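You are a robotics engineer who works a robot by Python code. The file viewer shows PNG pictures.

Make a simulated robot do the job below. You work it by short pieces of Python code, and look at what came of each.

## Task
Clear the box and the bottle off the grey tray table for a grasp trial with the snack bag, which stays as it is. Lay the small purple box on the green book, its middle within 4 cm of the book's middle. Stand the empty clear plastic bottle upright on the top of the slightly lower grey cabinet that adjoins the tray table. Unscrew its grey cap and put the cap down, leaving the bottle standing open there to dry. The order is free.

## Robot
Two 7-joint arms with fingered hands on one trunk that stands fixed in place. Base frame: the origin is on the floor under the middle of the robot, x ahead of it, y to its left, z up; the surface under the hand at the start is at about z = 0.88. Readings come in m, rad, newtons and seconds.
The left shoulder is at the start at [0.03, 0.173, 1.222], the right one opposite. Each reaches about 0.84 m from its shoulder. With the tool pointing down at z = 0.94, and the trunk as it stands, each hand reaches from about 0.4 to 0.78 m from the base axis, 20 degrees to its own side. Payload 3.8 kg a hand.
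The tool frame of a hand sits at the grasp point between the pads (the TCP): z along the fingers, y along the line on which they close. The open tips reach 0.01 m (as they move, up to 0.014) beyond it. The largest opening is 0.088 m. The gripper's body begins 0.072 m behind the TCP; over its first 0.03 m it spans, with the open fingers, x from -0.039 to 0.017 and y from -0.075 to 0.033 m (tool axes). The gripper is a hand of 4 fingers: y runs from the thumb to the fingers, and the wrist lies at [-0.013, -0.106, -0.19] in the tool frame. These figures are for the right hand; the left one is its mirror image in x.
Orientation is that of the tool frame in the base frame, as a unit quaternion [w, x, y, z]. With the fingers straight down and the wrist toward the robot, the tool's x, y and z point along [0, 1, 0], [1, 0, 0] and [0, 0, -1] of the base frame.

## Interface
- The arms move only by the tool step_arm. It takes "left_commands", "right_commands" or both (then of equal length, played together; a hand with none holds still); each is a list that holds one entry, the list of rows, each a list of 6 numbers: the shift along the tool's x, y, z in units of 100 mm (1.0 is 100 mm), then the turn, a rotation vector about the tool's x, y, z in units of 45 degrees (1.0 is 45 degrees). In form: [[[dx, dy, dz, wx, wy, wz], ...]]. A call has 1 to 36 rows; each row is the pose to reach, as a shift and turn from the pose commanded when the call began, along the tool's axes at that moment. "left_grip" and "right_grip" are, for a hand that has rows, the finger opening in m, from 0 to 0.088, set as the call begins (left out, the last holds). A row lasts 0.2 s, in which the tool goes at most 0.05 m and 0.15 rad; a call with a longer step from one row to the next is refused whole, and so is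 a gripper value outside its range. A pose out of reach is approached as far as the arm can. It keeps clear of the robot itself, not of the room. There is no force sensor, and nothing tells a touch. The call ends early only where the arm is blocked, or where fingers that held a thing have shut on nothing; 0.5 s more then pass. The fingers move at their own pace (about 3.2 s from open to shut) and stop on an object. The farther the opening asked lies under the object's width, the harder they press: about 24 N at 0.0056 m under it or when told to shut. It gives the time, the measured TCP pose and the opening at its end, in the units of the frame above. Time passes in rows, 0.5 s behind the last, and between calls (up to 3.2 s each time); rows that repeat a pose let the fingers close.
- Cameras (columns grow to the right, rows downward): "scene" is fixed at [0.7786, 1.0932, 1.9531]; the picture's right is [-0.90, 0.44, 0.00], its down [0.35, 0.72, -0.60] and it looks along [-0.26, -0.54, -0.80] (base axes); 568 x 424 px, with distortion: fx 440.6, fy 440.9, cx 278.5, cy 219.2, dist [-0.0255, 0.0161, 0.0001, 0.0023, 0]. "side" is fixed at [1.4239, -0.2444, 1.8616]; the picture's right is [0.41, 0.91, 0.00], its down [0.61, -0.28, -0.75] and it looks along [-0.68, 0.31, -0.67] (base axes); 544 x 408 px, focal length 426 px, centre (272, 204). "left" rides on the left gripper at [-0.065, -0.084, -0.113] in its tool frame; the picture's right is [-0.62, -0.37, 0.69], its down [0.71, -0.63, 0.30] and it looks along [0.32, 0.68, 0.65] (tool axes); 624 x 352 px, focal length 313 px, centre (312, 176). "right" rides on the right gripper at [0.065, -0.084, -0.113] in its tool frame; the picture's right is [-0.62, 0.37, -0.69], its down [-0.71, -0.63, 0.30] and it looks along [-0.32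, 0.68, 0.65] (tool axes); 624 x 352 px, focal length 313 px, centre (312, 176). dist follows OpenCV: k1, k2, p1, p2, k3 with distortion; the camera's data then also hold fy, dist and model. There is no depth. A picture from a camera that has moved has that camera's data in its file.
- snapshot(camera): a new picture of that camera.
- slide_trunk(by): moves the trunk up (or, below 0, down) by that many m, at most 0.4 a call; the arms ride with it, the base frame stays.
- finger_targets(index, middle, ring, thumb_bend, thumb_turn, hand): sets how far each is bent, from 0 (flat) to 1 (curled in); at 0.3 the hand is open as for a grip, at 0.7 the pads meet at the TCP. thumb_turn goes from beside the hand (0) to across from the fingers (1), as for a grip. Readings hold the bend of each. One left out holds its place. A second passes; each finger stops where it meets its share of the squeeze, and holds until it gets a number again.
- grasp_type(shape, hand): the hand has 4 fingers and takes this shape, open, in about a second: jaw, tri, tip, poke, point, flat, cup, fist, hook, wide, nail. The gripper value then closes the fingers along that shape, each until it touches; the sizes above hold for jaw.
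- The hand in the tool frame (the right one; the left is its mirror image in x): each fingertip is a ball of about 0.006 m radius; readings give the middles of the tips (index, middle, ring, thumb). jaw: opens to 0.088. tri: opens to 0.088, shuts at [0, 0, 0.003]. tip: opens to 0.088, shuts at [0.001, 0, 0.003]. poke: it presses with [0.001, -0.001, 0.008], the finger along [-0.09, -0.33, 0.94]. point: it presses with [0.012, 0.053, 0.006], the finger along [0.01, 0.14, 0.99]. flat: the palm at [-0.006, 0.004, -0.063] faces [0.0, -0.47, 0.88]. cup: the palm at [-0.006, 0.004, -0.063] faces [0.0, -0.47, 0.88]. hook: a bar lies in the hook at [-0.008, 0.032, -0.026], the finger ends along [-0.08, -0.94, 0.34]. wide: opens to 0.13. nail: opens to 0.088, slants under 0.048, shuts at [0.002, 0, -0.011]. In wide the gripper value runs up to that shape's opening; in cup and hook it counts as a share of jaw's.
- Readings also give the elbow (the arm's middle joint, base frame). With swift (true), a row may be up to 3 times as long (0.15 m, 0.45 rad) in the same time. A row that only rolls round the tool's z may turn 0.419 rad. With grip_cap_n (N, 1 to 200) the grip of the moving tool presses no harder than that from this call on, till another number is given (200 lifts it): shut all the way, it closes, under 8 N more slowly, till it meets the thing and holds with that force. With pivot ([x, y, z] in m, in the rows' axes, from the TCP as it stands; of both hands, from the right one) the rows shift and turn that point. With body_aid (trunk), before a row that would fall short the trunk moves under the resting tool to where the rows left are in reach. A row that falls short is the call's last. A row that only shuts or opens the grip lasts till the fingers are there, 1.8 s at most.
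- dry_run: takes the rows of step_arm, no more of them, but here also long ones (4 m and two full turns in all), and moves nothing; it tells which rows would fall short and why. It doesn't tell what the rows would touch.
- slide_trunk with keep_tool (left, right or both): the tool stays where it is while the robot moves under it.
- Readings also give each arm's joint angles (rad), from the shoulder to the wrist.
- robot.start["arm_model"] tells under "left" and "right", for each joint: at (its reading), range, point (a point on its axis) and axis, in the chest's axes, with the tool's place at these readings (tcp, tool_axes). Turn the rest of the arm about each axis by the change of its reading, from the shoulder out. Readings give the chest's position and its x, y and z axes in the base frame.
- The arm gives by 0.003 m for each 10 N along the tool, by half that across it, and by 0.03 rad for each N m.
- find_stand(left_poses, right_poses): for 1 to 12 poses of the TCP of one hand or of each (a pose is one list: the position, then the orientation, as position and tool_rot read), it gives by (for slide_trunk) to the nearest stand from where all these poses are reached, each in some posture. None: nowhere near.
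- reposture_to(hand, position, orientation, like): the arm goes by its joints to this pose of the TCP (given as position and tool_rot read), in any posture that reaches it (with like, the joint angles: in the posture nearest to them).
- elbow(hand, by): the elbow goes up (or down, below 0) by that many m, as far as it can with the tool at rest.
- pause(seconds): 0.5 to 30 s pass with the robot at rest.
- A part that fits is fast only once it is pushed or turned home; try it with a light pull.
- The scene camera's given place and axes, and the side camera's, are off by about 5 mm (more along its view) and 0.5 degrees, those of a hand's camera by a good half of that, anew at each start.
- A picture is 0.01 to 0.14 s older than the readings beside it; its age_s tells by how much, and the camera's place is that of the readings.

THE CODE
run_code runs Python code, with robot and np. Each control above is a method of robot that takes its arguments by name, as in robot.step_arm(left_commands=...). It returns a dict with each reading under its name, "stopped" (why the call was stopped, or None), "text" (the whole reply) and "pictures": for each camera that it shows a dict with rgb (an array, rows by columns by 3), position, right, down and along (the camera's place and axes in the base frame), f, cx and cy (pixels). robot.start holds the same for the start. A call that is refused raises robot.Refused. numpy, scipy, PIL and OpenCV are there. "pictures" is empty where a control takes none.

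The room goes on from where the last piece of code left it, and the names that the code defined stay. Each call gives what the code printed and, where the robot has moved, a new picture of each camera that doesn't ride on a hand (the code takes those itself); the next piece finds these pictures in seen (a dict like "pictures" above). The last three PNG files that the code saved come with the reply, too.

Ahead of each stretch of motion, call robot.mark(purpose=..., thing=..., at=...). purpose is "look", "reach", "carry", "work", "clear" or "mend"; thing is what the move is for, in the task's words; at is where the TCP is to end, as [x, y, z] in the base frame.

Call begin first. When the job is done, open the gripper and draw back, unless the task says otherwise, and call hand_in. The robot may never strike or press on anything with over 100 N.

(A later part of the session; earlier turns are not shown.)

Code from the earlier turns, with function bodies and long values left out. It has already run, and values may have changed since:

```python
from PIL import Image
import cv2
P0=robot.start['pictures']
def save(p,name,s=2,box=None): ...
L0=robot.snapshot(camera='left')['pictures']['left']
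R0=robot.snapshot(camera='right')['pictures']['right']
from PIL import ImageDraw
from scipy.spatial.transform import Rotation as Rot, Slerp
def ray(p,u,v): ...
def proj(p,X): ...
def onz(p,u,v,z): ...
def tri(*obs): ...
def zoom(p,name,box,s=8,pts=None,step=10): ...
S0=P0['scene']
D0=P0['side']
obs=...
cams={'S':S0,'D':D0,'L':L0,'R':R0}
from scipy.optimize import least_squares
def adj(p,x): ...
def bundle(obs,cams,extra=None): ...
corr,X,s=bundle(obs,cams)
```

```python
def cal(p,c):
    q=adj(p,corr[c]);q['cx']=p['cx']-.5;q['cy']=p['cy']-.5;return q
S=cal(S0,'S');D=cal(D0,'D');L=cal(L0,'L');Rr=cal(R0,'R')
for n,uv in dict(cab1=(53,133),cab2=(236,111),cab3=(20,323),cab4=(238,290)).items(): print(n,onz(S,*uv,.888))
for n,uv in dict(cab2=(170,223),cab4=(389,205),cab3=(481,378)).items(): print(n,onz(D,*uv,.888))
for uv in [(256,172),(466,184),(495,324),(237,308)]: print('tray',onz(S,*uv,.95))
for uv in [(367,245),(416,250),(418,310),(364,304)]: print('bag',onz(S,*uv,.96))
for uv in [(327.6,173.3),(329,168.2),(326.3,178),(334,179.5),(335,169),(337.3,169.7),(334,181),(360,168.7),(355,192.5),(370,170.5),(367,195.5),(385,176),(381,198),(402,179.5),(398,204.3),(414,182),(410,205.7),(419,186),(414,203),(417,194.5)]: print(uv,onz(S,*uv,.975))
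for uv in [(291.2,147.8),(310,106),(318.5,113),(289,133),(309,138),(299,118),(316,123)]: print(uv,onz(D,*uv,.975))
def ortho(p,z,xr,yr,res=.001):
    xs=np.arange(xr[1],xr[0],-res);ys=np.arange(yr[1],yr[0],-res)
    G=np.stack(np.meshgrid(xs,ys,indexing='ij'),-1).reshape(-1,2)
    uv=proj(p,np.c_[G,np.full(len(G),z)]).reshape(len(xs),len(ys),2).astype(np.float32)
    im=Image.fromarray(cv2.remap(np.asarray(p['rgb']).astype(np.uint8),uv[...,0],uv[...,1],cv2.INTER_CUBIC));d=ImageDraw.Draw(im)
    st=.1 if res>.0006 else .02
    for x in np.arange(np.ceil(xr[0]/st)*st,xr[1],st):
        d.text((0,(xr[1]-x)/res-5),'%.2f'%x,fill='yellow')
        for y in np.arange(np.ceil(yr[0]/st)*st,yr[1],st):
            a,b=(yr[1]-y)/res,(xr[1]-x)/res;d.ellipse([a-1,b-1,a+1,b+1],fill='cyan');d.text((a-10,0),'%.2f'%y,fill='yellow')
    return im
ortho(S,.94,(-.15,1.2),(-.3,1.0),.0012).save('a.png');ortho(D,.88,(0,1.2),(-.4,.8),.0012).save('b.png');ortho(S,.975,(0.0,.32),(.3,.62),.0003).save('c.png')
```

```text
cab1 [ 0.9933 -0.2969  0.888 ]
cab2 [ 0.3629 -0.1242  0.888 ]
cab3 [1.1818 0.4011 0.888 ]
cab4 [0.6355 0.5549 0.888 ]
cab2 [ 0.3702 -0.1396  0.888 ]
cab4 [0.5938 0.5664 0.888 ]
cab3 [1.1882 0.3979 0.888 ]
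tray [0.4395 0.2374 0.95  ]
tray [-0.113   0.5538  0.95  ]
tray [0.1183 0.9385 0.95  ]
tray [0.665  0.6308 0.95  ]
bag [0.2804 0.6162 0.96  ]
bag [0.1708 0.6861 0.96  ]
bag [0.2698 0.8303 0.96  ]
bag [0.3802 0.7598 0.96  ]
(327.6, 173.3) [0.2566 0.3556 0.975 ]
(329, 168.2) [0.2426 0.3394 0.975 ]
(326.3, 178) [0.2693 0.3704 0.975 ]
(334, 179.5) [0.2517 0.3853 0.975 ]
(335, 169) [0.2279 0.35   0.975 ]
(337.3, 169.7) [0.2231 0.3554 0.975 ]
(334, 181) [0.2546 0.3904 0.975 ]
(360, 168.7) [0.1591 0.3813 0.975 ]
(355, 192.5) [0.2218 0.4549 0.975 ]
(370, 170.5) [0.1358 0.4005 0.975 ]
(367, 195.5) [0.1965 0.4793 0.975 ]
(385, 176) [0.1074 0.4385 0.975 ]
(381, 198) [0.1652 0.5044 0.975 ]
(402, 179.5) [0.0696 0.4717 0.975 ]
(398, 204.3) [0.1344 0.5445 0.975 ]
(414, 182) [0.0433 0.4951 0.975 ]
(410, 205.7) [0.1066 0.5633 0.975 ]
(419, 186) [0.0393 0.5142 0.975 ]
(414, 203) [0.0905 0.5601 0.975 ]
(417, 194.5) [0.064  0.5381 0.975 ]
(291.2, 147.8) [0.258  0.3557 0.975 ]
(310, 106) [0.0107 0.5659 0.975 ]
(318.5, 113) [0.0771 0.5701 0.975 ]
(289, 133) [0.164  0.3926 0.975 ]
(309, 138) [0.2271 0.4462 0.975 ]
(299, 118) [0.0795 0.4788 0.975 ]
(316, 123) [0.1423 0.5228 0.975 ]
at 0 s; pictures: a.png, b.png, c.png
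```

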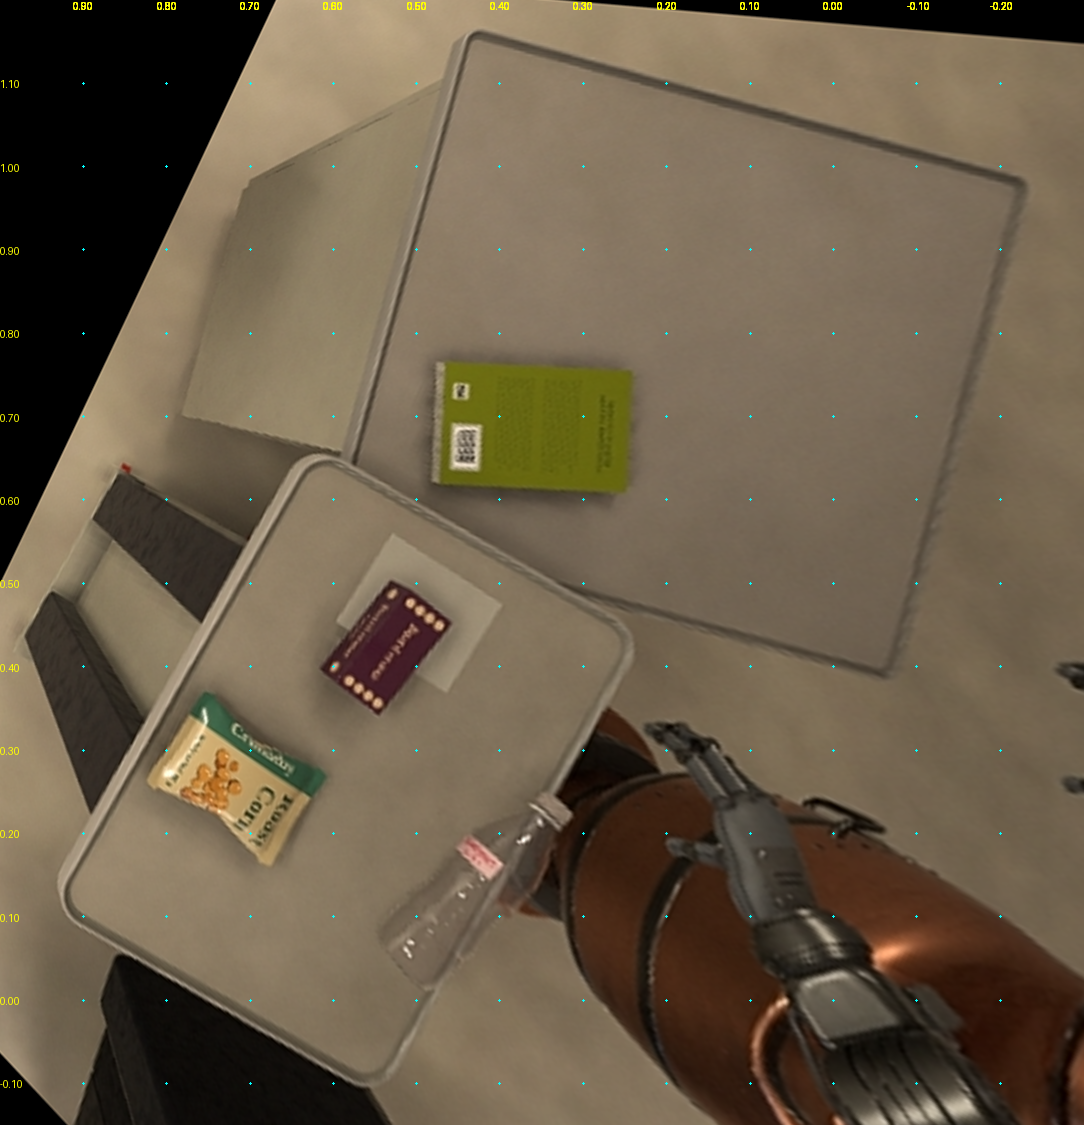

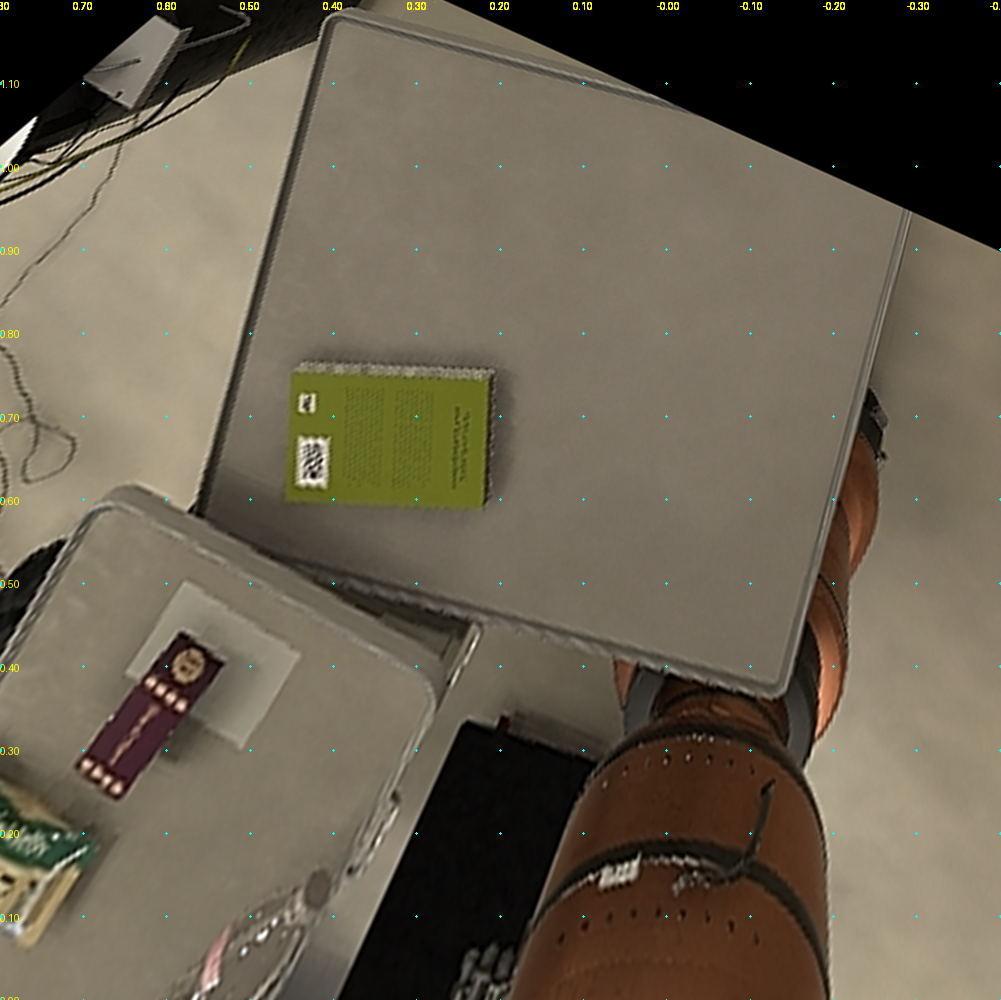

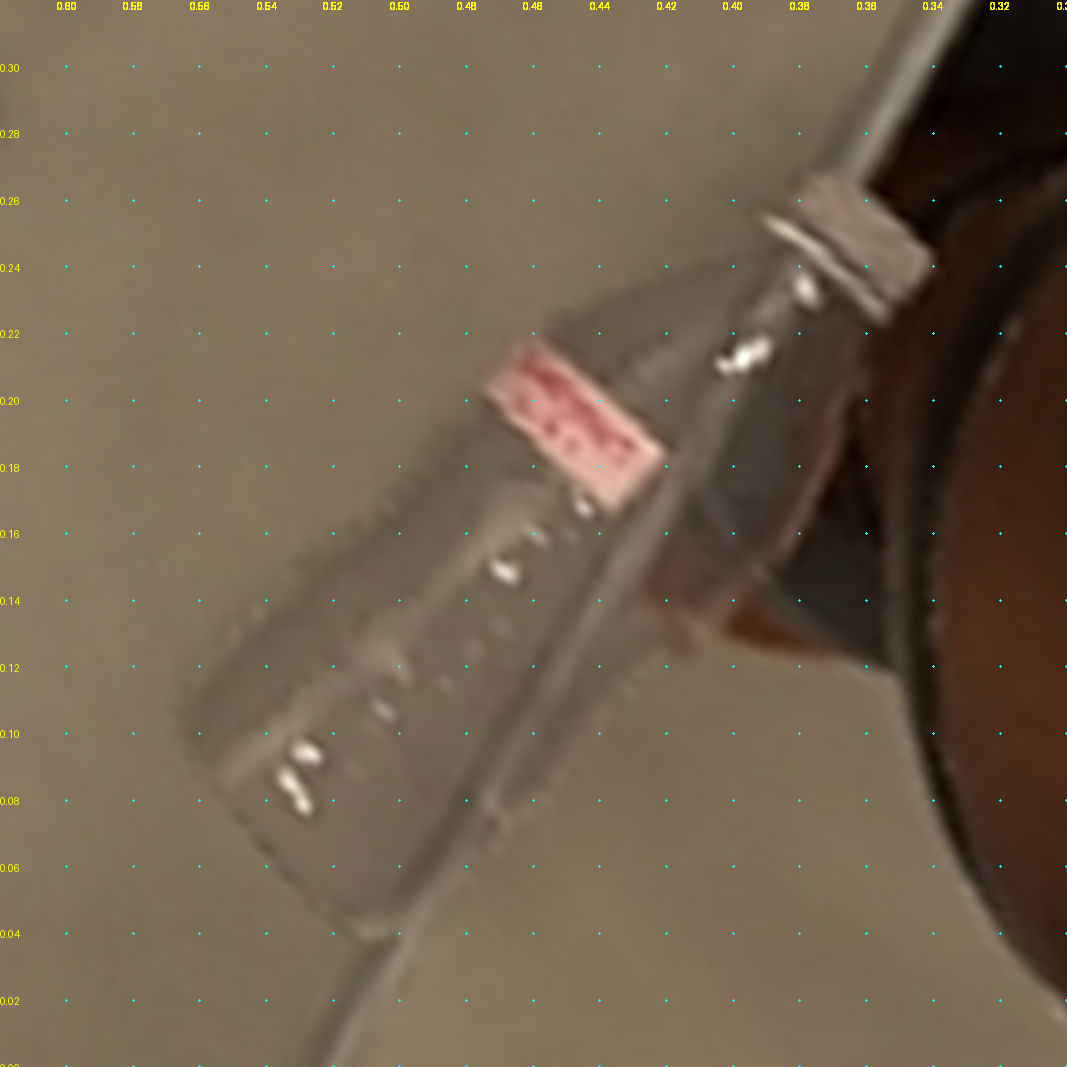

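```python
def avg(cam,n=8):
    ps=[robot.snapshot(camera=cam)['pictures'][cam] for i in range(n)]
    q=dict(ps[-1]);q['rgb']=np.mean([np.asarray(p['rgb'],float) for p in ps],0)
    q['raw']=dict(q)
    return cal(q,{'scene':'S','side':'D','left':'L','right':'R'}[cam])
S=avg('scene',10);D=avg('side',10)
def axisview(p,A,u,sr,w,res=.0003,gain=2.5):
    # picture in the plane through the axis facing the camera
    v=A+u*np.mean(sr)-p['position'];n=np.cross(u,v);n/=np.linalg.norm(n)
    ss=np.arange(sr[0],sr[1],res);ts=np.arange(-w,w,res)
    G=A+ss[None,:,None]*u+ts[:,None,None]*n
    uv=proj(p,G.reshape(-1,3)).reshape(len(ts),len(ss),2).astype(np.float32)
    a=cv2.remap(np.asarray(p['rgb']).astype(np.float32),uv[...,0],uv[...,1],cv2.INTER_CUBIC)
    a=np.clip((a-np.median(a,(0,1)))*gain+128,0,255)
    im=Image.fromarray(a.astype(np.uint8));d=ImageDraw.Draw(im)
    for s in np.arange(np.ceil(sr[0]*100)/100,sr[1],.01):
        x=(s-sr[0])/res;d.text((x-6,0),'%d'%round(s*1000),fill='yellow')
        for t in np.arange(-w,w,.01):
            y=(t+w)/res;d.ellipse([x-1,y-1,x+1,y+1],fill='cyan');d.text((0,y-5),'%d'%round(t*1000),fill='yellow')
    return im,n
def stack(ims,name):
    W=max(i.width for i in ims);im=Image.new('RGB',(W,sum(i.height for i in ims)));y=0
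    for i in ims: im.paste(i,(0,y));y+=i.height
    im.save(name)
capt=np.array([.257,.356,.976]);bot=np.array([.068,.536,.976]);u=(capt-bot)/np.linalg.norm(capt-bot);print(u,np.linalg.norm(capt-bot))
a,n1=axisview(S,bot,u,(-.04,.3),.06);b,n2=axisview(D,bot,u,(-.04,.3),.06);print(n1,n2)
stack([a,b],'a.png')
```

```text
[ 0.7241 -0.6897  0.    ] 0.261
[ 0.5091  0.5345 -0.6746] [ 0.6365  0.6684 -0.3849]
at 0 s; pictures: a.png
```

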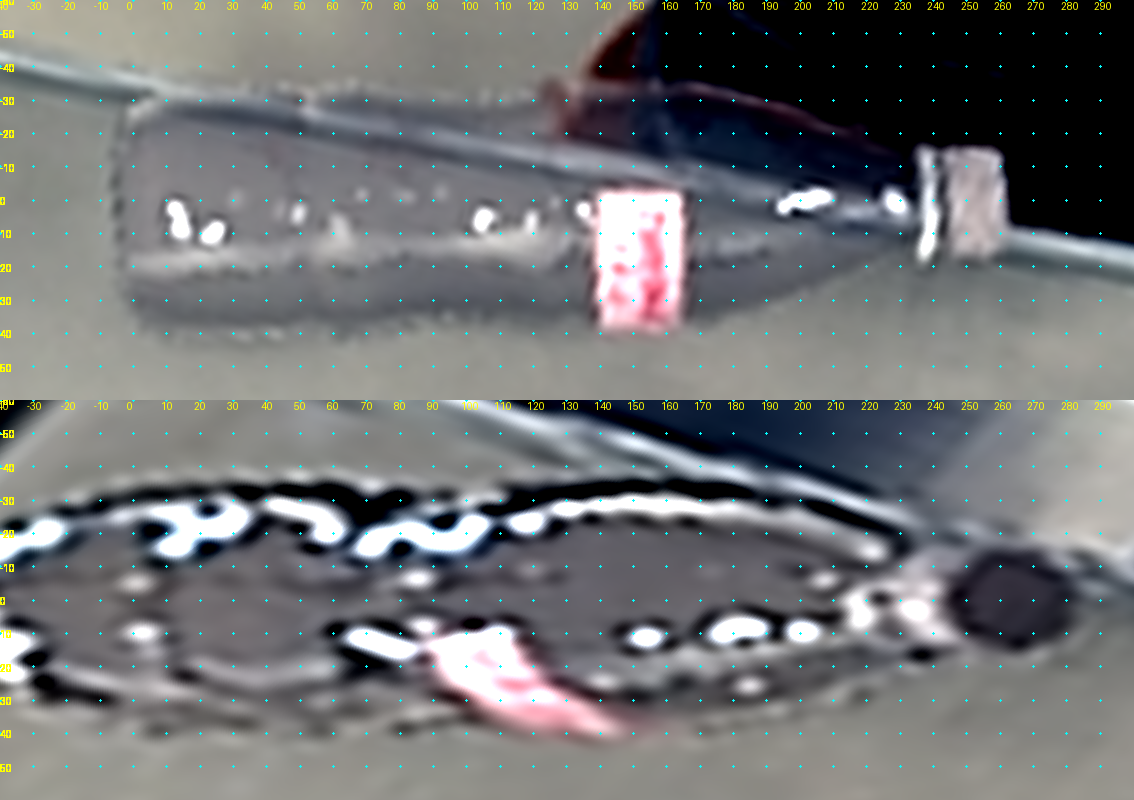

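```python
def q2R(q): return Rot.from_quat([q[1],q[2],q[3],q[0]])
def R2q(R): q=R.as_quat();return [q[3],q[0],q[1],q[2]]
Rdown=Rot.from_matrix(np.array([[0,1,0],[1,0,0],[0,0,-1.]]).T)
def Rz(d): return Rot.from_euler('z',d,degrees=True)
def down(yaw): return Rz(yaw)*Rdown
def sideL(az): return Rz(az)*Rot.from_matrix(np.array([[0,0,-1],[0,1,0],[1,0,0.]]).T)
cmd={'left':(np.array([.4012,.438,1.2157]),Rdown),'right':(np.array([.4504,.077,1.204]),Rdown)}
last=robot.start
from scipy.ndimage import gaussian_filter1d
def path(start,wps,v=.04,w=.125,blend=1.0,ein=2,eout=3):
    ps=[np.array(start[0],float)]+[np.array(a,float) for a,b in wps];Rs=[start[1]]+[b for a,b in wps]
    T=np.r_[0,np.cumsum([max(np.linalg.norm(ps[i+1]-ps[i])/v,(Rs[i].inv()*Rs[i+1]).magnitude()/w,1e-3) for i in range(len(wps))])]
    dt=.02;pad=3*blend if len(wps)>1 else 0
    t=np.clip(np.arange(-pad,T[-1]+pad+dt,dt),0,T[-1])
    P=np.stack([np.interp(t,T,[p[k] for p in ps]) for k in range(3)],1)
    Q=Slerp(T,Rot.concatenate(Rs))(t).as_quat()
    for i in range(1,len(Q)):
        if Q[i]@Q[i-1]<0:Q[i]*=-1
    if pad:
        P=gaussian_filter1d(P,blend/dt*.7,axis=0,mode='nearest');Q=gaussian_filter1d(Q,blend/dt*.7,axis=0,mode='nearest')
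    RR=Rot.from_quat(Q)
    ds=np.maximum(np.linalg.norm(np.diff(P,axis=0),axis=1)/v,(RR[:-1].inv()*RR[1:]).magnitude()/w);s=np.r_[0,np.cumsum(ds+1e-9)]
    n=1
    while True:
        k=np.arange(n);sp=np.minimum(1,np.minimum((k+1)/(ein+1),(n-k)/(eout+1)))
        if sp.sum()>=s[-1]:break
        n+=1
    st=np.cumsum(sp)/sp.sum()*s[-1]
    out=[(np.array([np.interp(a,s,P[:,k]) for k in range(3)]),Rot.from_quat([np.interp(a,s,Q[:,k]) for k in range(4)])) for a in st]
    out[-1]=(ps[-1],Rs[-1]);return out
def rows(h,poses):
    p0,R0_=cmd[h]
    return [[list(map(float,np.r_[R0_.inv().apply(p-p0)*10,(R0_.inv()*R).as_rotvec()/(np.pi/4)])) for p,R in poses]]
def dry(**hp):
    r=robot.dry_run(**{h+'_commands':rows(h,p) for h,p in hp.items()});print(r['text']);return r
def show(r,hs=('left','right')):
    print('t',r['time'],'stopped',r['stopped'],'chest',r.get('chest position'))
    for h in hs:
        p=np.array(r[h+'_position']);R=q2R(r[h+'_tool_rot'])
        print(h,p,'err',p-cmd[h][0],np.degrees((R*cmd[h][1].inv()).as_rotvec()).round(2),'open',r[h+'_opening'],'bend',r[h+'_bend'],'\n  q',r[h+'_joint angles'],'elbow',r[h+'_elbow'],'\n  tips',r[h+'_fingertips'])
def go(left=None,right=None,**kw):
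    global last
    hp={h:list(p) for h,p in (('left',left),('right',right)) if p}
    n=max(map(len,hp.values()))
    for h in hp: hp[h]+= [hp[h][-1]]*(n-len(hp[h]))
    r=robot.step_arm(**{h+'_commands':rows(h,p) for h,p in hp.items()},**kw)
    for h in hp: cmd[h]=hp[h][-1]
    last=r;print('rows',n);show(r,hp)
    if r['stopped']: print(r['text'])
    return r
AM=robot.start['arm_model']
def fk(h,q,chest=(0,0,1.222)):
    m=AM[h];R=np.eye(3);t=np.zeros(3);pts=[];ax=[]
    for i in range(7):
        a=np.array(m['axis'][i]);a/=np.linalg.norm(a);p=np.array(m['point'][i])
        pts.append(R@p+t+chest);ax.append(R@a)
        Ri=Rot.from_rotvec(a*(q[i]-m['at'][i])).as_matrix()
        t=R@(p-Ri@p)+t;R=R@Ri
    return R@m['tcp']+t+chest,Rot.from_matrix(R@np.array(m['tool_axes']).T),np.array(pts),np.array(ax)
boxc=np.mean([X[k] for k in ('bx1','bx2','bx3','bx4')],0);bookc=np.mean([X['book'+k] for k in 'ABCD'],0)
d=X['bx3']+X['bx4']-X['bx1']-X['bx2'];byaw=np.degrees(np.arctan2(d[1],d[0]))-90
print(boxc,bookc,byaw)
Rb=down(byaw);g=np.r_[boxc[:2],.959]+Rb.apply([-.005,0,0])
Rp=down(0);pl=np.r_[bookc[:2],.917]+Rp.apply([-.005,0,0])
r=dry(left=[(g+[0,0,.08],Rb),(g,Rb),(g+[0,0,.06],Rb),(pl+[0,0,.1],Rp),(pl,Rp)]);print(r.keys())
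```

```text
[0.4307 0.5492 0.9809] [0.6842 0.3261 0.897 ] 52.35294194276747
every row is in reach
left fingertips at the last pose, as now bent (base frame): [[0.733, 0.316, 0.915], [0.734, 0.33, 0.914], [0.734, 0.344, 0.917], [0.634, 0.321, 0.916]]
dict_keys(['stopped', 'text', 'every row is in reach', 'left fingertips at the last pose, as now bent (base frame)', 'pictures'])
at 0 s; pictures: scene, side
```

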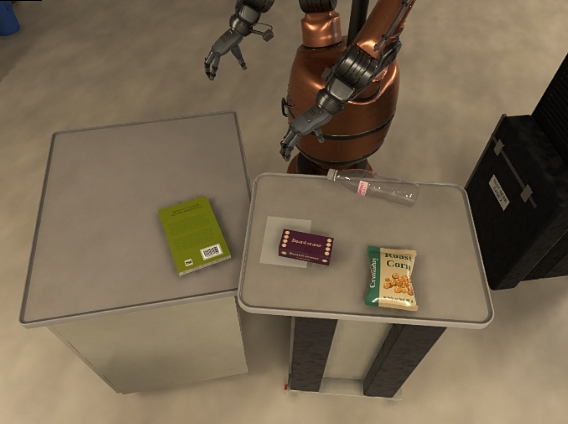

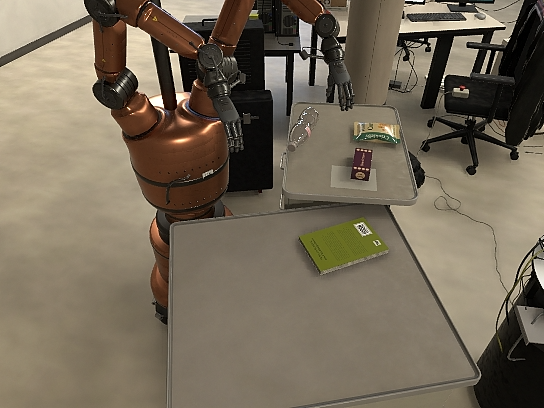

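```python
bot=np.array([.068,.536,.9765])+.0025*np.array([.69,.724,0])-.002*u
capt=np.array([.257,.356,.9765])+.0005*np.array([.69,.724,0]);u=(capt-bot)/np.linalg.norm(capt-bot)
yawB=np.degrees(np.arctan2(u[1],u[0]))+90;print(yawB,np.linalg.norm(capt-bot))
gB=bot+u*.112+[0,0,-.012];RB=down(yawB)
pre=[(g+[0,0,.08],Rb),(g,Rb),(g+[0,0,.06],Rb),(pl+[0,0,.1],Rp),(pl,Rp),(pl+[0,0,.14],Rp),(gB+[0,0,.1],RB),(gB,RB),(gB+[0,0,.1],RB)]
dry(left=pre)
for B in ([.52,.03],[.56,.08],[.62,.05]):
  for az in (-30,-50,-70):
    print(B,az);dry(left=pre+[(np.r_[.36,.3,1.13],down(0)),(np.r_[B,1.1],sideL(az)),(np.r_[B,.992],sideL(az))])
def ik(h,p,R,q0,chest=(0,0,1.222),reg=.003):
    rg=np.array(AM[h]['range'])
    def f(q):
        a,b,_,_=fk(h,q,chest);return np.r_[a-p,.3*(b*R.inv()).as_rotvec(),reg*(q-q0)]
    s=least_squares(f,np.clip(q0,rg[:,0]+.021,rg[:,1]-.021),bounds=(rg[:,0]+.02,rg[:,1]-.02));return s.x,np.linalg.norm(s.fun[:6])
def simik(h,poses,q=None,chest=(0,0,1.222),every=0):
    q=np.array(last[h+'_joint angles'] if q is None else q)
    for i,(p,R) in enumerate(poses):
        q,e=ik(h,p,R,q,chest)
        if (every and i%every==0) or i==len(poses)-1:
            pts=fk(h,q,chest)[2];print(i,p.round(3),'q',q.round(2),'e %.3f'%e,'elb',pts[3].round(2),'wr',pts[5].round(2))
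    return q
q=simik('left',path(cmd['left'],pre+[(np.r_[.56,.08,1.1],sideL(-50)),(np.r_[.56,.08,.992],sideL(-50))]),every=3)
```

```text
45.96141883902394 0.26300691691546696
left hand would fall short: row 7, 8, 9 (row 7: joint 4 at its end (1 is at the shoulder); short by 0.104 m and 0.157 rad; the last pose is in reach with the trunk moved by -0.1 m; with body_aid the robot looks for a place from which the rows are in reach)
left fingertips at the last pose, as now bent (base frame): [[0.187, 0.493, 1.062], [0.177, 0.503, 1.061], [0.167, 0.513, 1.064], [0.114, 0.425, 1.063]]
[0.52, 0.03] -30
left hand would fall short: row 7, 8, 9, 10, 11, 12 (row 7: joint 4 at its end (1 is at the shoulder); short by 0.104 m and 0.157 rad; another posture of the arm reaches the last pose; with body_aid the robot looks for a place from which the rows are in reach)
left fingertips at the last pose, as now bent (base frame): [[0.546, 0.071, 0.997], [0.548, 0.072, 0.983], [0.545, 0.073, 0.969], [0.496, -0.014, 0.992]]
[0.52, 0.03] -50
left hand would fall short: row 7, 8, 9, 10 (row 7: joint 4 at its end (1 is at the shoulder); short by 0.104 m and 0.157 rad; another posture of the arm reaches the last pose; with body_aid the robot looks for a place from which the rows are in reach)
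left fingertips at the last pose, as now bent (base frame): [[0.559, 0.06, 0.997], [0.56, 0.06, 0.983], [0.558, 0.062, 0.969], [0.483, -0.003, 0.992]]
[0.52, 0.03] -70
left hand would fall short: row 7, 8, 9, 10 (row 7: joint 4 at its end (1 is at the shoulder); short by 0.104 m and 0.157 rad; another posture of the arm reaches the last pose; with body_aid the robot looks for a place from which the rows are in reach)
left fingertips at the last pose, as now bent (base frame): [[0.567, 0.045, 0.997], [0.568, 0.044, 0.983], [0.567, 0.047, 0.969], [0.474, 0.012, 0.992]]
[0.56, 0.08] -30
left hand would fall short: row 7, 8, 9, 10, 11, 12 (row 7: joint 4 at its end (1 is at the shoulder); short by 0.104 m and 0.157 rad; another posture of the arm reaches the last pose; with body_aid the robot looks for a place from which the rows are in reach)
left fingertips at the last pose, as now bent (base frame): [[0.586, 0.121, 0.997], [0.588, 0.121, 0.983], [0.585, 0.123, 0.969], [0.536, 0.036, 0.992]]
[0.56, 0.08] -50
left hand would fall short: row 7, 8, 9, 10 (row 7: joint 4 at its end (1 is at the shoulder); short by 0.104 m and 0.157 rad; another posture of the arm reaches the last pose; with body_aid the robot looks for a place from which the rows are in reach)
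left fingertips at the last pose, as now bent (base frame): [[0.599, 0.11, 0.997], [0.6, 0.11, 0.983], [0.598, 0.112, 0.969], [0.523, 0.047, 0.992]]
[0.56, 0.08] -70
left hand would fall short: row 7, 8, 9, 10 (row 7: joint 4 at its end (1 is at the shoulder); short by 0.104 m and 0.157 rad; another posture of the arm reaches the last pose; with body_aid the robot looks for a place from which the rows are in reach)
left fingertips at the last pose, as now bent (base frame): [[0.607, 0.095, 0.997], [0.608, 0.094, 0.983], [0.607, 0.097, 0.969], [0.514, 0.062, 0.992]]
[0.62, 0.05] -30
left hand would fall short: row 7, 8, 9, 10, 11, 12 (row 7: joint 4 at its end (1 is at the shoulder); short by 0.104 m and 0.157 rad; another posture of the arm reaches the last pose; with body_aid the robot looks for a place from which the rows are in reach)
left fingertips at the last pose, as now bent (base frame): [[0.646, 0.091, 0.997], [0.648, 0.091, 0.983], [0.645, 0.093, 0.969], [0.596, 0.006, 0.992]]
[0.62, 0.05] -50
left hand would fall short: row 7, 8, 9, 10 (row 7: joint 4 at its end (1 is at the shoulder); short by 0.104 m and 0.157 rad; another posture of the arm reaches the last pose; with body_aid the robot looks for a place from which the rows are in reach)
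left fingertips at the last pose, as now bent (base frame): [[0.659, 0.08, 0.997], [0.66, 0.08, 0.983], [0.658, 0.082, 0.969], [0.583, 0.017, 0.992]]
[0.62, 0.05] -70
left hand would fall short: row 7, 8, 9, 10 (row 7: joint 4 at its end (1 is at the shoulder); short by 0.104 m and 0.157 rad; another posture of the arm reaches the last pose; with body_aid the robot looks for a place from which the rows are in reach)
left fingertips at the last pose, as now bent (base frame): [[0.667, 0.065, 0.997], [0.668, 0.064, 0.983], [0.667, 0.067, 0.969], [0.574, 0.032, 0.992]]
0 [0.403 0.443 1.208] q [ 0.38  0.02 -0.27  1.88  0.26  0.53 -0.9 ] e 0.000 elb [0.06 0.31 1.52] wr [0.3  0.45 1.4 ]
3 [0.415 0.482 1.144] q [ 0.33  0.16 -0.39  1.92  0.19  0.25 -0.59] e 0.000 elb [0.11 0.32 1.5 ] wr [0.31 0.46 1.33]
6 [0.428 0.525 1.073] q [ 0.17  0.43 -0.66  1.86  0.3   0.04 -0.31] e 0.000 elb [0.18 0.31 1.47] wr [0.34 0.46 1.26]
9 [0.437 0.544 0.996] q [ 0.27  0.66 -0.61  1.78  0.4  -0.08 -0.19] e 0.000 elb [0.24 0.33 1.42] wr [0.36 0.47 1.19]
12 [0.519 0.47  1.018] q [ 0.15  0.68 -0.55  1.69  0.33  0.01 -0.27] e 0.000 elb [0.25 0.3  1.42] wr [0.42 0.42 1.21]
15 [0.606 0.392 1.018] q [ 0.14  0.81 -0.39  1.45  0.25  0.15 -0.37] e 0.000 elb [0.28 0.29 1.39] wr [0.5  0.37 1.21]
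18 [0.682 0.323 0.987] q [ 0.18  1.06 -0.24  1.05  0.21  0.33 -0.51] e 0.000 elb [0.32 0.28 1.32] wr [0.58 0.33 1.18]
21 [0.684 0.321 1.01 ] q [ 0.16  1.02 -0.25  1.06  0.2   0.37 -0.49] e 0.000 elb [0.32 0.27 1.33] wr [0.58 0.33 1.2 ]
24 [0.599 0.343 1.058] q [ 0.08  0.69 -0.34  1.55  0.2   0.19 -0.44] e 0.000 elb [0.26 0.28 1.43] wr [0.49 0.34 1.25]
27 [0.485 0.373 1.06 ] q [ 0.08  0.43 -0.43  2.    0.21 -0.05 -0.43] e 0.000 elb [0.19 0.29 1.48] wr [0.38 0.35 1.25]
30 [0.371 0.403 1.061] q [ 0.16  0.2  -0.5   2.33  0.18 -0.21 -0.43] e 0.000 elb [0.12 0.31 1.5 ] wr [0.27 0.37 1.25]
33 [0.257 0.433 1.063] q [ 0.3  -0.03 -0.63  2.55 -0.05 -0.27 -0.34] e 0.002 elb [0.04 0.31 1.52] wr [0.17 0.38 1.25]
36 [0.153 0.46  1.04 ] q [ 0.24  0.   -1.15  2.55 -0.89 -0.39  0.31] e 0.022 elb [0.04 0.32 1.51] wr [0.07 0.42 1.23]
39 [0.155 0.456 1.05 ] q [ 0.34 -0.07 -1.01  2.55 -0.91 -0.31  0.33] e 0.023 elb [0.01 0.31 1.52] wr [0.07 0.42 1.24]
42 [0.237 0.38  1.072] q [-0.24 -0.25 -1.25  2.55 -0.93 -0.12  0.63] e 0.037 elb [-0.03  0.33  1.5 ] wr [0.13 0.4  1.26]
45 [0.323 0.3   1.08 ] q [-1.16 -0.28 -1.89  2.55 -0.6  -0.31  0.6 ] e 0.044 elb [0.02 0.38 1.47] wr [0.19 0.36 1.23]
48 [0.41  0.22  1.087] q [-1.73 -0.63 -2.16  2.55 -0.21 -0.69  0.31] e 0.028 elb [0.09 0.45 1.39] wr [0.25 0.29 1.18]
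51 [0.496 0.139 1.094] q [-2.03 -1.06 -2.21  2.43 -0.27 -1.04  0.27] e 0.000 elb [0.18 0.45 1.27] wr [0.29 0.21 1.13]
54 [0.56  0.08  1.051] q [-2.2  -1.45 -2.29  2.08 -0.61 -1.07  0.4 ] e 0.000 elb [0.24 0.41 1.15] wr [0.36 0.16 1.04]
57 [0.56  0.08  0.992] q [-2.23 -1.45 -2.44  2.   -0.74 -1.08  0.57] e 0.018 elb [0.25 0.4  1.15] wr [0.35 0.17 0.99]
at 0 s; pictures: scene, side
```

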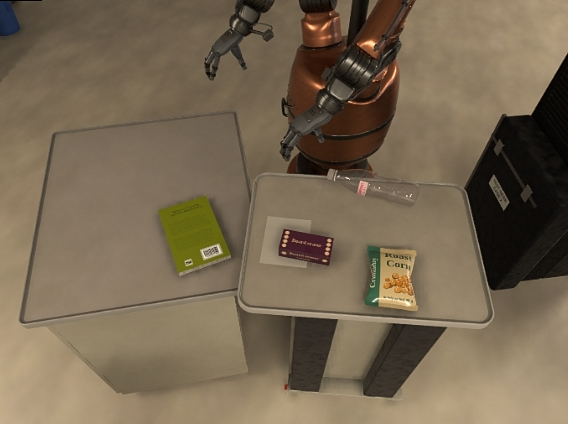

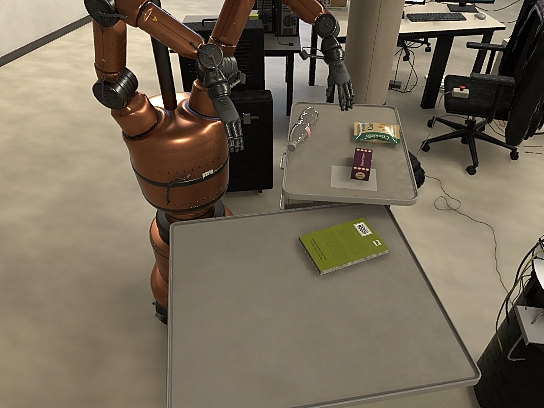

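```python
qpl=simik('left',path(cmd['left'],pre[:5]))
for dz in (.12,.18):
    ch=(0,0,1.222+dz);print('dz',dz)
    q=simik('left',path((pl+[0,0,dz],Rp),[(gB+[0,0,.09],RB),(gB,RB),(gB+[0.02,0.0,.08],RB),(np.r_[.4,.33,1.13],down(10)*Rot.from_euler('y',35,degrees=True)),(np.r_[.58,.06,1.1],sideL(-50)),(np.r_[.58,.06,.992],sideL(-50))],blend=.3),q=qpl,chest=ch,every=3)
print((down(10)*Rot.from_euler('y',35,degrees=True)).as_matrix())
```

```text
21 [0.684 0.321 0.917] q [ 0.25  1.21 -0.18  0.96  0.21  0.27 -0.56] e 0.000 elb [0.33 0.28 1.27] wr [0.58 0.33 1.11]
dz 0.12
0 [0.671 0.324 1.037] q [ 0.26  1.16 -0.17  1.06  0.22  0.21 -0.56] e 0.000 elb [0.33 0.29 1.4 ] wr [0.57 0.33 1.23]
3 [0.57  0.351 1.041] q [ 0.35  0.9  -0.11  1.62  0.21 -0.14 -0.55] e 0.000 elb [0.29 0.32 1.47] wr [0.46 0.35 1.23]
6 [0.456 0.381 1.044] q [ 0.53  0.71 -0.06  2.04  0.14 -0.42 -0.48] e 0.000 elb [0.23 0.36 1.51] wr [0.35 0.36 1.23]
9 [0.342 0.411 1.048] q [ 0.75  0.58 -0.05  2.34 -0.02 -0.64 -0.36] e 0.000 elb [0.18 0.39 1.53] wr [0.24 0.37 1.24]
12 [0.228 0.441 1.052] q [ 1.03  0.49 -0.11  2.53 -0.26 -0.79 -0.24] e 0.000 elb [0.12 0.41 1.54] wr [0.14 0.38 1.24]
15 [0.149 0.461 1.013] q [ 1.25  0.63 -0.2   2.5  -0.47 -0.96 -0.16] e 0.000 elb [0.09 0.45 1.5 ] wr [0.07 0.39 1.2 ]
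18 [0.172 0.459 1.043] q [ 1.17  0.51 -0.17  2.55 -0.38 -0.87 -0.18] e 0.000 elb [0.1  0.43 1.53] wr [0.09 0.39 1.23]
21 [0.269 0.405 1.081] q [ 0.53  0.5  -0.27  2.55  0.2  -0.86 -0.55] e 0.022 elb [0.19 0.36 1.56] wr [0.21 0.33 1.26]
24 [0.366 0.349 1.118] q [ 0.06  0.55 -0.27  2.49  0.68 -0.92 -0.97] e 0.000 elb [0.23 0.28 1.58] wr [0.28 0.24 1.29]
27 [0.421 0.298 1.126] q [ 0.03  0.54 -0.18  2.39  0.71 -0.79 -0.94] e 0.000 elb [0.22 0.27 1.58] wr [0.32 0.22 1.3 ]
30 [0.451 0.253 1.121] q [ 0.22  0.55  0.    2.36  0.45 -0.71 -0.55] e 0.000 elb [0.22 0.3  1.57] wr [0.32 0.23 1.3 ]
33 [0.481 0.208 1.116] q [ 0.45  0.65  0.22  2.32  0.14 -0.76 -0.15] e 0.000 elb [0.23 0.34 1.53] wr [0.33 0.23 1.27]
36 [0.511 0.164 1.112] q [ 0.63  0.85  0.4   2.26 -0.14 -0.89  0.14] e 0.000 elb [0.25 0.37 1.47] wr [0.34 0.22 1.23]
39 [0.541 0.119 1.107] q [ 0.73  1.11  0.51  2.13 -0.38 -1.03  0.36] e 0.000 elb [0.27 0.39 1.38] wr [0.35 0.2  1.17]
42 [0.571 0.074 1.102] q [ 0.74  1.41  0.59  1.92 -0.63 -1.15  0.58] e 0.000 elb [0.28 0.37 1.29] wr [0.37 0.15 1.11]
45 [0.58  0.06  1.021] q [ 0.72  1.68  0.53  1.6  -0.84 -1.17  0.78] e 0.000 elb [0.28 0.33 1.21] wr [0.38 0.14 1.01]
47 [0.58  0.06  0.992] q [ 0.71  1.75  0.5   1.49 -0.89 -1.16  0.83] e 0.000 elb [0.28 0.32 1.19] wr [0.38 0.14 0.98]
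dz 0.18
0 [0.672 0.324 1.096] q [ 0.26  1.17 -0.17  1.06  0.22  0.21 -0.56] e 0.000 elb [0.33 0.29 1.46] wr [0.57 0.33 1.29]
3 [0.57  0.351 1.088] q [ 0.37  0.93 -0.1   1.6   0.2  -0.16 -0.56] e 0.000 elb [0.29 0.33 1.52] wr [0.46 0.35 1.28]
6 [0.456 0.381 1.079] q [ 0.56  0.78 -0.04  2.    0.11 -0.46 -0.48] e 0.000 elb [0.24 0.37 1.55] wr [0.35 0.36 1.27]
9 [0.342 0.411 1.07 ] q [ 0.8   0.71 -0.04  2.28 -0.04 -0.71 -0.36] e 0.000 elb [0.19 0.41 1.55] wr [0.24 0.37 1.26]
12 [0.228 0.44  1.061] q [ 1.06  0.69 -0.1   2.44 -0.26 -0.9  -0.26] e 0.000 elb [0.14 0.44 1.54] wr [0.14 0.38 1.25]
15 [0.149 0.461 1.014] q [ 1.28  0.85 -0.16  2.37 -0.43 -1.04 -0.2 ] e 0.000 elb [0.1  0.48 1.49] wr [0.07 0.39 1.2 ]
18 [0.171 0.46  1.042] q [ 1.22  0.75 -0.14  2.43 -0.36 -0.99 -0.21] e 0.000 elb [0.11 0.46 1.52] wr [0.09 0.39 1.23]
21 [0.268 0.405 1.081] q [ 0.77  0.73 -0.09  2.53  0.14 -1.13 -0.58] e 0.000 elb [0.2  0.41 1.55] wr [0.19 0.32 1.26]
24 [0.365 0.35  1.117] q [ 0.37  0.75 -0.02  2.42  0.59 -1.12 -0.97] e 0.000 elb [0.26 0.33 1.57] wr [0.28 0.24 1.29]
27 [0.421 0.299 1.127] q [ 0.34  0.74  0.08  2.33  0.61 -0.99 -0.96] e 0.000 elb [0.26 0.32 1.58] wr [0.32 0.22 1.3 ]
30 [0.451 0.254 1.122] q [ 0.51  0.77  0.24  2.31  0.39 -0.9  -0.65] e 0.000 elb [0.25 0.35 1.56] wr [0.32 0.23 1.3 ]
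33 [0.481 0.209 1.117] q [ 0.69  0.89  0.41  2.25  0.11 -0.89 -0.36] e 0.000 elb [0.25 0.39 1.51] wr [0.33 0.23 1.27]
36 [0.511 0.164 1.112] q [ 0.85  1.12  0.56  2.16 -0.18 -0.92 -0.12] e 0.000 elb [0.24 0.42 1.44] wr [0.34 0.22 1.23]
39 [0.541 0.119 1.107] q [ 0.94  1.4   0.66  2.   -0.5  -0.93  0.11] e 0.000 elb [0.24 0.42 1.34] wr [0.35 0.2  1.17]
42 [0.571 0.074 1.102] q [ 0.95  1.71  0.74  1.76 -0.84 -0.94  0.43] e 0.000 elb [0.23 0.38 1.25] wr [0.37 0.15 1.11]
45 [0.58  0.06  1.022] q [ 0.88  1.94  0.69  1.37 -1.13 -0.96  0.77] e 0.000 elb [0.23 0.32 1.2 ] wr [0.38 0.14 1.01]
47 [0.58  0.06  0.992] q [ 0.85  2.01  0.66  1.22 -1.2  -0.97  0.87] e 0.000 elb [0.23 0.3  1.18] wr [0.38 0.14 0.98]
[[-0.1422  0.9848 -0.0996]
 [ 0.8067  0.1736  0.5649]
 [ 0.5736  0.     -0.8192]]
at 0 s; pictures: none, as the robot has not moved
```

```python
ch=(0,0,1.362)
for B in ([.58,.03],[.52,0.0]):
  c=np.r_[B,1.133];q0=simik('right',path((cmd['right'][0]+[0,0,.14],Rdown),[(c,down(0))]),chest=ch)
  for sg in (1,-1):
    q=q0
    for a in range(10,251,10):
        q,e=ik('right',c,down(sg*a),q,ch)
        if a%30==0: pts=fk('right',q,ch)[2];print(sg*a,q.round(2),'%.3f'%e,pts[3].round(2),pts[5].round(2))
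```

```text
8 [0.58  0.03  1.133] q [-0.58  1.06 -0.32  1.59 -1.41  0.28  1.71] e 0.000 elb [ 0.28 -0.07  1.54] wr [0.47 0.02 1.32]
30 [-0.54  1.04 -0.42  1.58 -1.74 -0.16  1.57] 0.000 [ 0.29 -0.09  1.54] [ 0.49 -0.03  1.32]
60 [-0.45  1.1  -0.46  1.4  -2.03 -0.58  1.41] 0.000 [ 0.31 -0.1   1.51] [ 0.54 -0.07  1.32]
90 [-0.35  1.24 -0.46  1.05 -2.26 -1.03  1.25] 0.000 [ 0.33 -0.11  1.46] [ 0.59 -0.08  1.32]
120 [-0.21  1.59 -0.46  0.25 -2.42 -1.62  1.18] 0.002 [ 0.35 -0.11  1.35] [ 0.64 -0.06  1.32]
150 [-0.27  1.61 -0.55  0.23 -2.49 -1.81  0.76] 0.037 [ 0.34 -0.1   1.35] [ 0.63 -0.02  1.33]
180 [-0.36  1.64 -0.73  0.23 -2.55 -1.93  0.29] 0.056 [ 0.34 -0.07  1.35] [0.62 0.02 1.33]
210 [-0.46  1.69 -0.98  0.23 -2.59 -1.96 -0.22] 0.055 [ 0.33 -0.05  1.35] [0.6  0.07 1.33]
240 [-0.54  1.74 -1.2   0.23 -2.64 -1.88 -0.72] 0.034 [ 0.32 -0.03  1.35] [0.58 0.11 1.33]
-30 [-0.62  1.15 -0.27  1.42 -1.1   0.69  1.87] 0.000 [ 0.29 -0.05  1.52] [0.48 0.07 1.32]
-60 [-0.61  1.3  -0.24  1.09 -0.83  1.11  2.03] 0.000 [ 0.3  -0.03  1.47] [0.52 0.12 1.32]
-90 [-0.52  1.61 -0.21  0.42 -0.64  1.65  2.17] 0.000 [ 0.31 -0.01  1.37] [0.57 0.14 1.32]
-120 [-0.45  1.67 -0.15  0.23 -0.52  1.88  2.55] 0.034 [ 0.32 -0.03  1.34] [0.58 0.11 1.33]
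-150 [-0.41  1.65 -0.45  0.23  0.03  1.94  2.98] 0.055 [ 0.33 -0.05  1.35] [0.6  0.07 1.33]
-180 [-0.61  1.76 -1.68  0.71  1.42  1.99  2.98] 0.077 [ 0.31 -0.01  1.36] [0.61 0.   1.34]
-210 [-0.72  1.73 -1.61  1.22  1.57  1.93  2.98] 0.130 [0.29 0.02 1.38] [ 0.57 -0.08  1.33]
-240 [-0.66  1.29 -0.96  1.69  1.57  1.25  2.98] 0.178 [ 0.3  -0.04  1.49] [ 0.49 -0.13  1.28]
8 [0.52  0.    1.133] q [-0.52  0.91 -0.22  1.9  -1.98  0.38  2.23] e 0.000 elb [ 0.27 -0.11  1.57] wr [ 0.41 -0.01  1.32]
30 [-0.22  0.85 -0.    1.89 -2.5   0.17  2.08] 0.000 [ 0.29 -0.18  1.56] [ 0.43 -0.06  1.32]
60 [-0.02  0.89  0.15  1.73 -2.78 -0.21  1.78] 0.000 [ 0.3  -0.22  1.53] [ 0.48 -0.1   1.32]
90 [-0.02  0.99  0.13  1.46 -2.84 -0.68  1.42] 0.000 [ 0.32 -0.22  1.5 ] [ 0.53 -0.11  1.32]
120 [-0.14  1.15 -0.02  1.13 -2.84 -1.17  1.07] 0.000 [ 0.34 -0.17  1.47] [ 0.58 -0.09  1.32]
150 [-0.26  1.36 -0.22  0.74 -2.84 -1.61  0.7 ] 0.000 [ 0.34 -0.11  1.42] [ 0.62 -0.04  1.32]
180 [-0.32  1.62 -0.44  0.27 -2.84 -1.99  0.31] 0.002 [ 0.34 -0.08  1.35] [0.62 0.01 1.32]
210 [-0.45  1.65 -0.74  0.32 -2.84 -1.99 -0.22] 0.000 [ 0.33 -0.04  1.36] [0.6  0.06 1.32]
240 [-0.75  1.58 -0.99  0.8  -2.84 -1.64 -0.79] 0.000 [0.29 0.02 1.41] [0.56 0.1  1.32]
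-30 [-0.58  0.99 -0.17  1.76 -1.42  0.7   2.19] 0.000 [ 0.28 -0.08  1.55] [0.42 0.04 1.32]
-60 [-0.57  1.11 -0.11  1.51 -1.05  1.04  2.3 ] 0.000 [ 0.29 -0.06  1.52] [0.46 0.09 1.32]
-90 [-0.54  1.25 -0.1   1.18 -0.77  1.37  2.47] 0.000 [ 0.3  -0.05  1.48] [0.51 0.11 1.32]
-120 [-0.46  1.41 -0.09  0.8  -0.53  1.69  2.72] 0.000 [ 0.32 -0.05  1.43] [0.56 0.1  1.32]
-150 [-0.41  1.63 -0.42  0.31  0.01  1.99  2.98] 0.000 [ 0.33 -0.05  1.35] [0.61 0.06 1.32]
-180 [-0.66  1.72 -1.54  0.82  1.25  1.99  2.98] 0.027 [ 0.3  -0.    1.37] [ 0.6  -0.    1.33]
-210 [-0.77  1.76 -1.63  1.33  1.52  1.99  2.98] 0.083 [0.28 0.03 1.37] [ 0.55 -0.09  1.33]
-240 [-0.77  1.41 -1.2   1.78  1.57  1.52  2.98] 0.142 [ 0.28 -0.    1.47] [ 0.47 -0.16  1.29]
at 0 s; pictures: none, as the robot has not moved
```

```python
robot.mark(purpose='reach',thing='small purple box',at=g.tolist())
go(left=path(cmd['left'],[(g+[0,0,.095],Rb),(g,Rb)]))
L1=avg('left',3);save(L1,'l.png',2)
```

```text
rows 12
t 3.0 stopped None chest [0.0001, -0.0003, 1.2221]
left [0.4355 0.5472 0.9587] err [ 0.0008  0.0011 -0.0003] [-0.15 -0.07  0.09] open 0.0877 bend [0.3, 0.3, 0.3, 0.3, 0.97] 
  q [0.34, 0.737, -0.559, 1.759, 0.213, -0.15, 0.012] elbow [0.2467, 0.339, 1.3965] 
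  tips [[-0.0043, 0.0498, 0.0025], [0.0091, 0.0506, 0.0032], [0.0231, 0.0501, -0.0014], [-0.0002, -0.0506, 0.0009]]
at 3 s; pictures: scene, side, l.png
```

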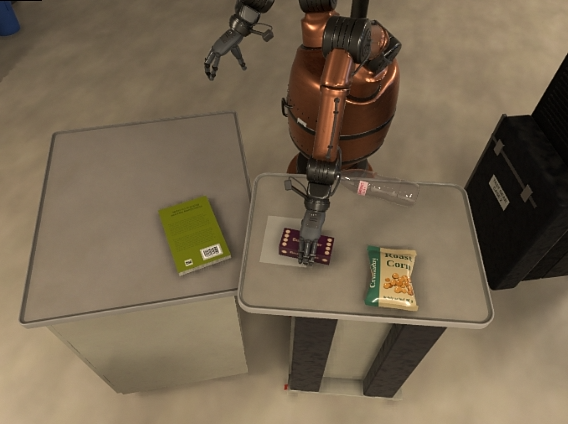

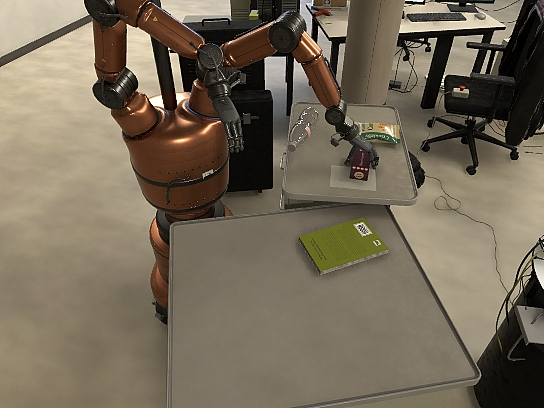

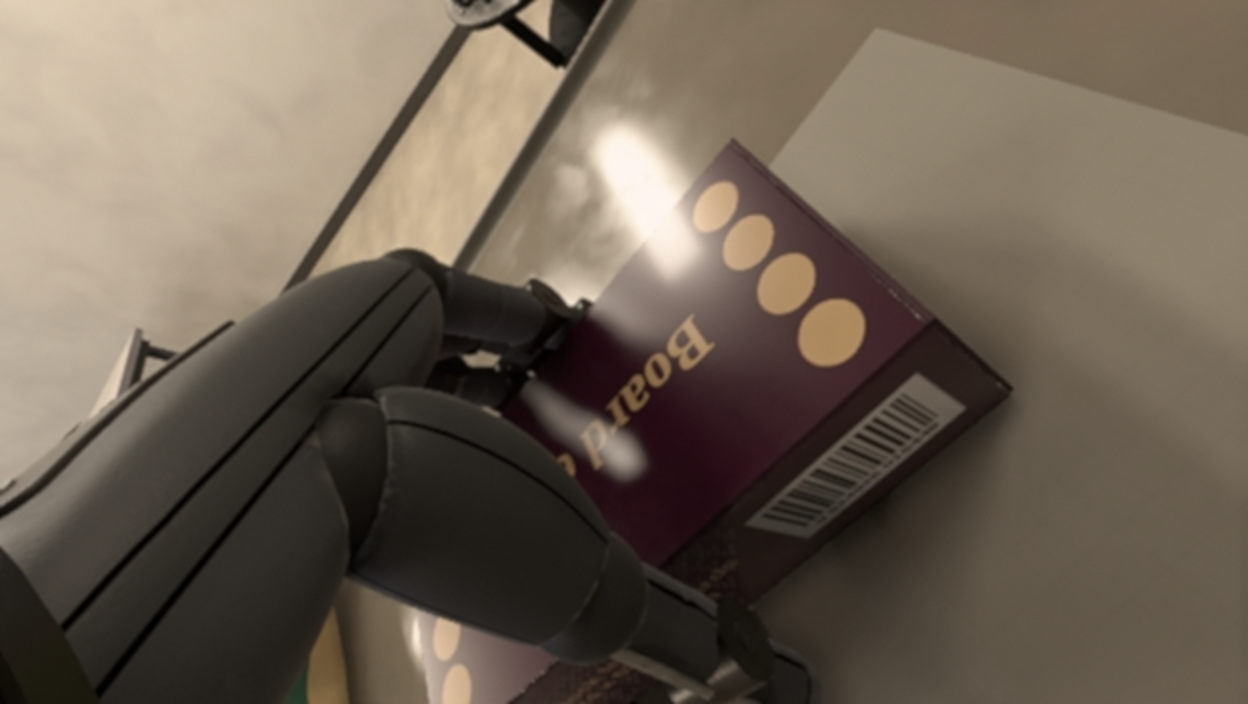

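```python
cams['L1']=L1['raw']
for k,(a,b) in dict(bx1=(932,320),bx2=(733,138),bx1b=(1014,388),pd=(877,28),dot1=(831.5,332),dot4=(715.5,207)).items():
    print(k,proj(L1,X[k])*2+1,(a,b));obs[k].append(('L1',a/2-.5,b/2-.5))
corr,X,s=bundle(obs,cams);print(corr,s.cost)
for k in X:print(k,X[k])
go(left=[cmd['left']],left_grip=0.0,grip_cap_n=12)
L2=avg('left',2);save(L2,'l.png',2)
```

```text
bx1 [[897.7122 321.2677]] (932, 320)
bx2 [[709.3292 150.8382]] (733, 138)
bx1b [[983.5429 389.5962]] (1014, 388)
pd [[859.1887  42.11  ]] (877, 28)
dot1 [[806.6342 335.2949]] (831.5, 332)
dot4 [[696.8107 217.2092]] (715.5, 207)
{'S': array([-0.0001, -0.    ,  0.0023, -0.0035, -0.0035, -0.0049]), 'D': array([-0.0001, -0.0005,  0.0022,  0.0005, -0.0057,  0.0007]), 'L': array([ 0.0003, -0.0025,  0.0052,  0.0029,  0.005 ,  0.0025]), 'R': array([ 0.0019, -0.001 ,  0.0031,  0.0007,  0.0042,  0.0018])} 20.414319764788996
bookA [0.7579 0.2045 0.8984]
bookB [0.6069 0.2111 0.8974]
bookC [0.6163 0.4435 0.8975]
bookD [0.7683 0.4367 0.8967]
logo [0.7319 0.4175 0.8977]
bar [0.6624 0.4114 0.8963]
pa [0.4799 0.3951 0.9405]
pb [0.3746 0.4624 0.941 ]
pc [0.4584 0.5944 0.9394]
pd [0.5642 0.5263 0.9413]
dot1 [0.4669 0.4965 0.9814]
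dot4 [0.4929 0.5287 0.9809]
dot5 [0.3776 0.5654 0.9793]
dot8 [0.4029 0.5982 0.9793]
bx1 [0.4692 0.4812 0.9818]
bx2 [0.508 0.528 0.982]
bx3 [0.3622 0.564  0.9787]
bx4 [0.3996 0.6118 0.9801]
bx1b [0.4706 0.4813 0.9404]
bx2b [0.5087 0.5296 0.9417]
captop [0.2616 0.3538 0.9748]
rows 1
t 4.8 stopped None chest [0.0, -0.0002, 1.2221]
left [0.4354 0.5471 0.9588] err [ 0.0007  0.001  -0.0002] [-0.04 -0.11 -0.06] open 0.0568 bend [0.44, 0.44, 0.44, 0.45, 0.99] 
  q [0.34, 0.735, -0.559, 1.759, 0.213, -0.15, 0.012] elbow [0.2467, 0.339, 1.3965] 
  tips [[-0.0044, 0.0345, 0.003], [0.0093, 0.0351, 0.0026], [0.022, 0.0349, 0.0006], [-0.001, -0.0354, 0.0027]]
at 5 s; pictures: scene, side, l.png
```

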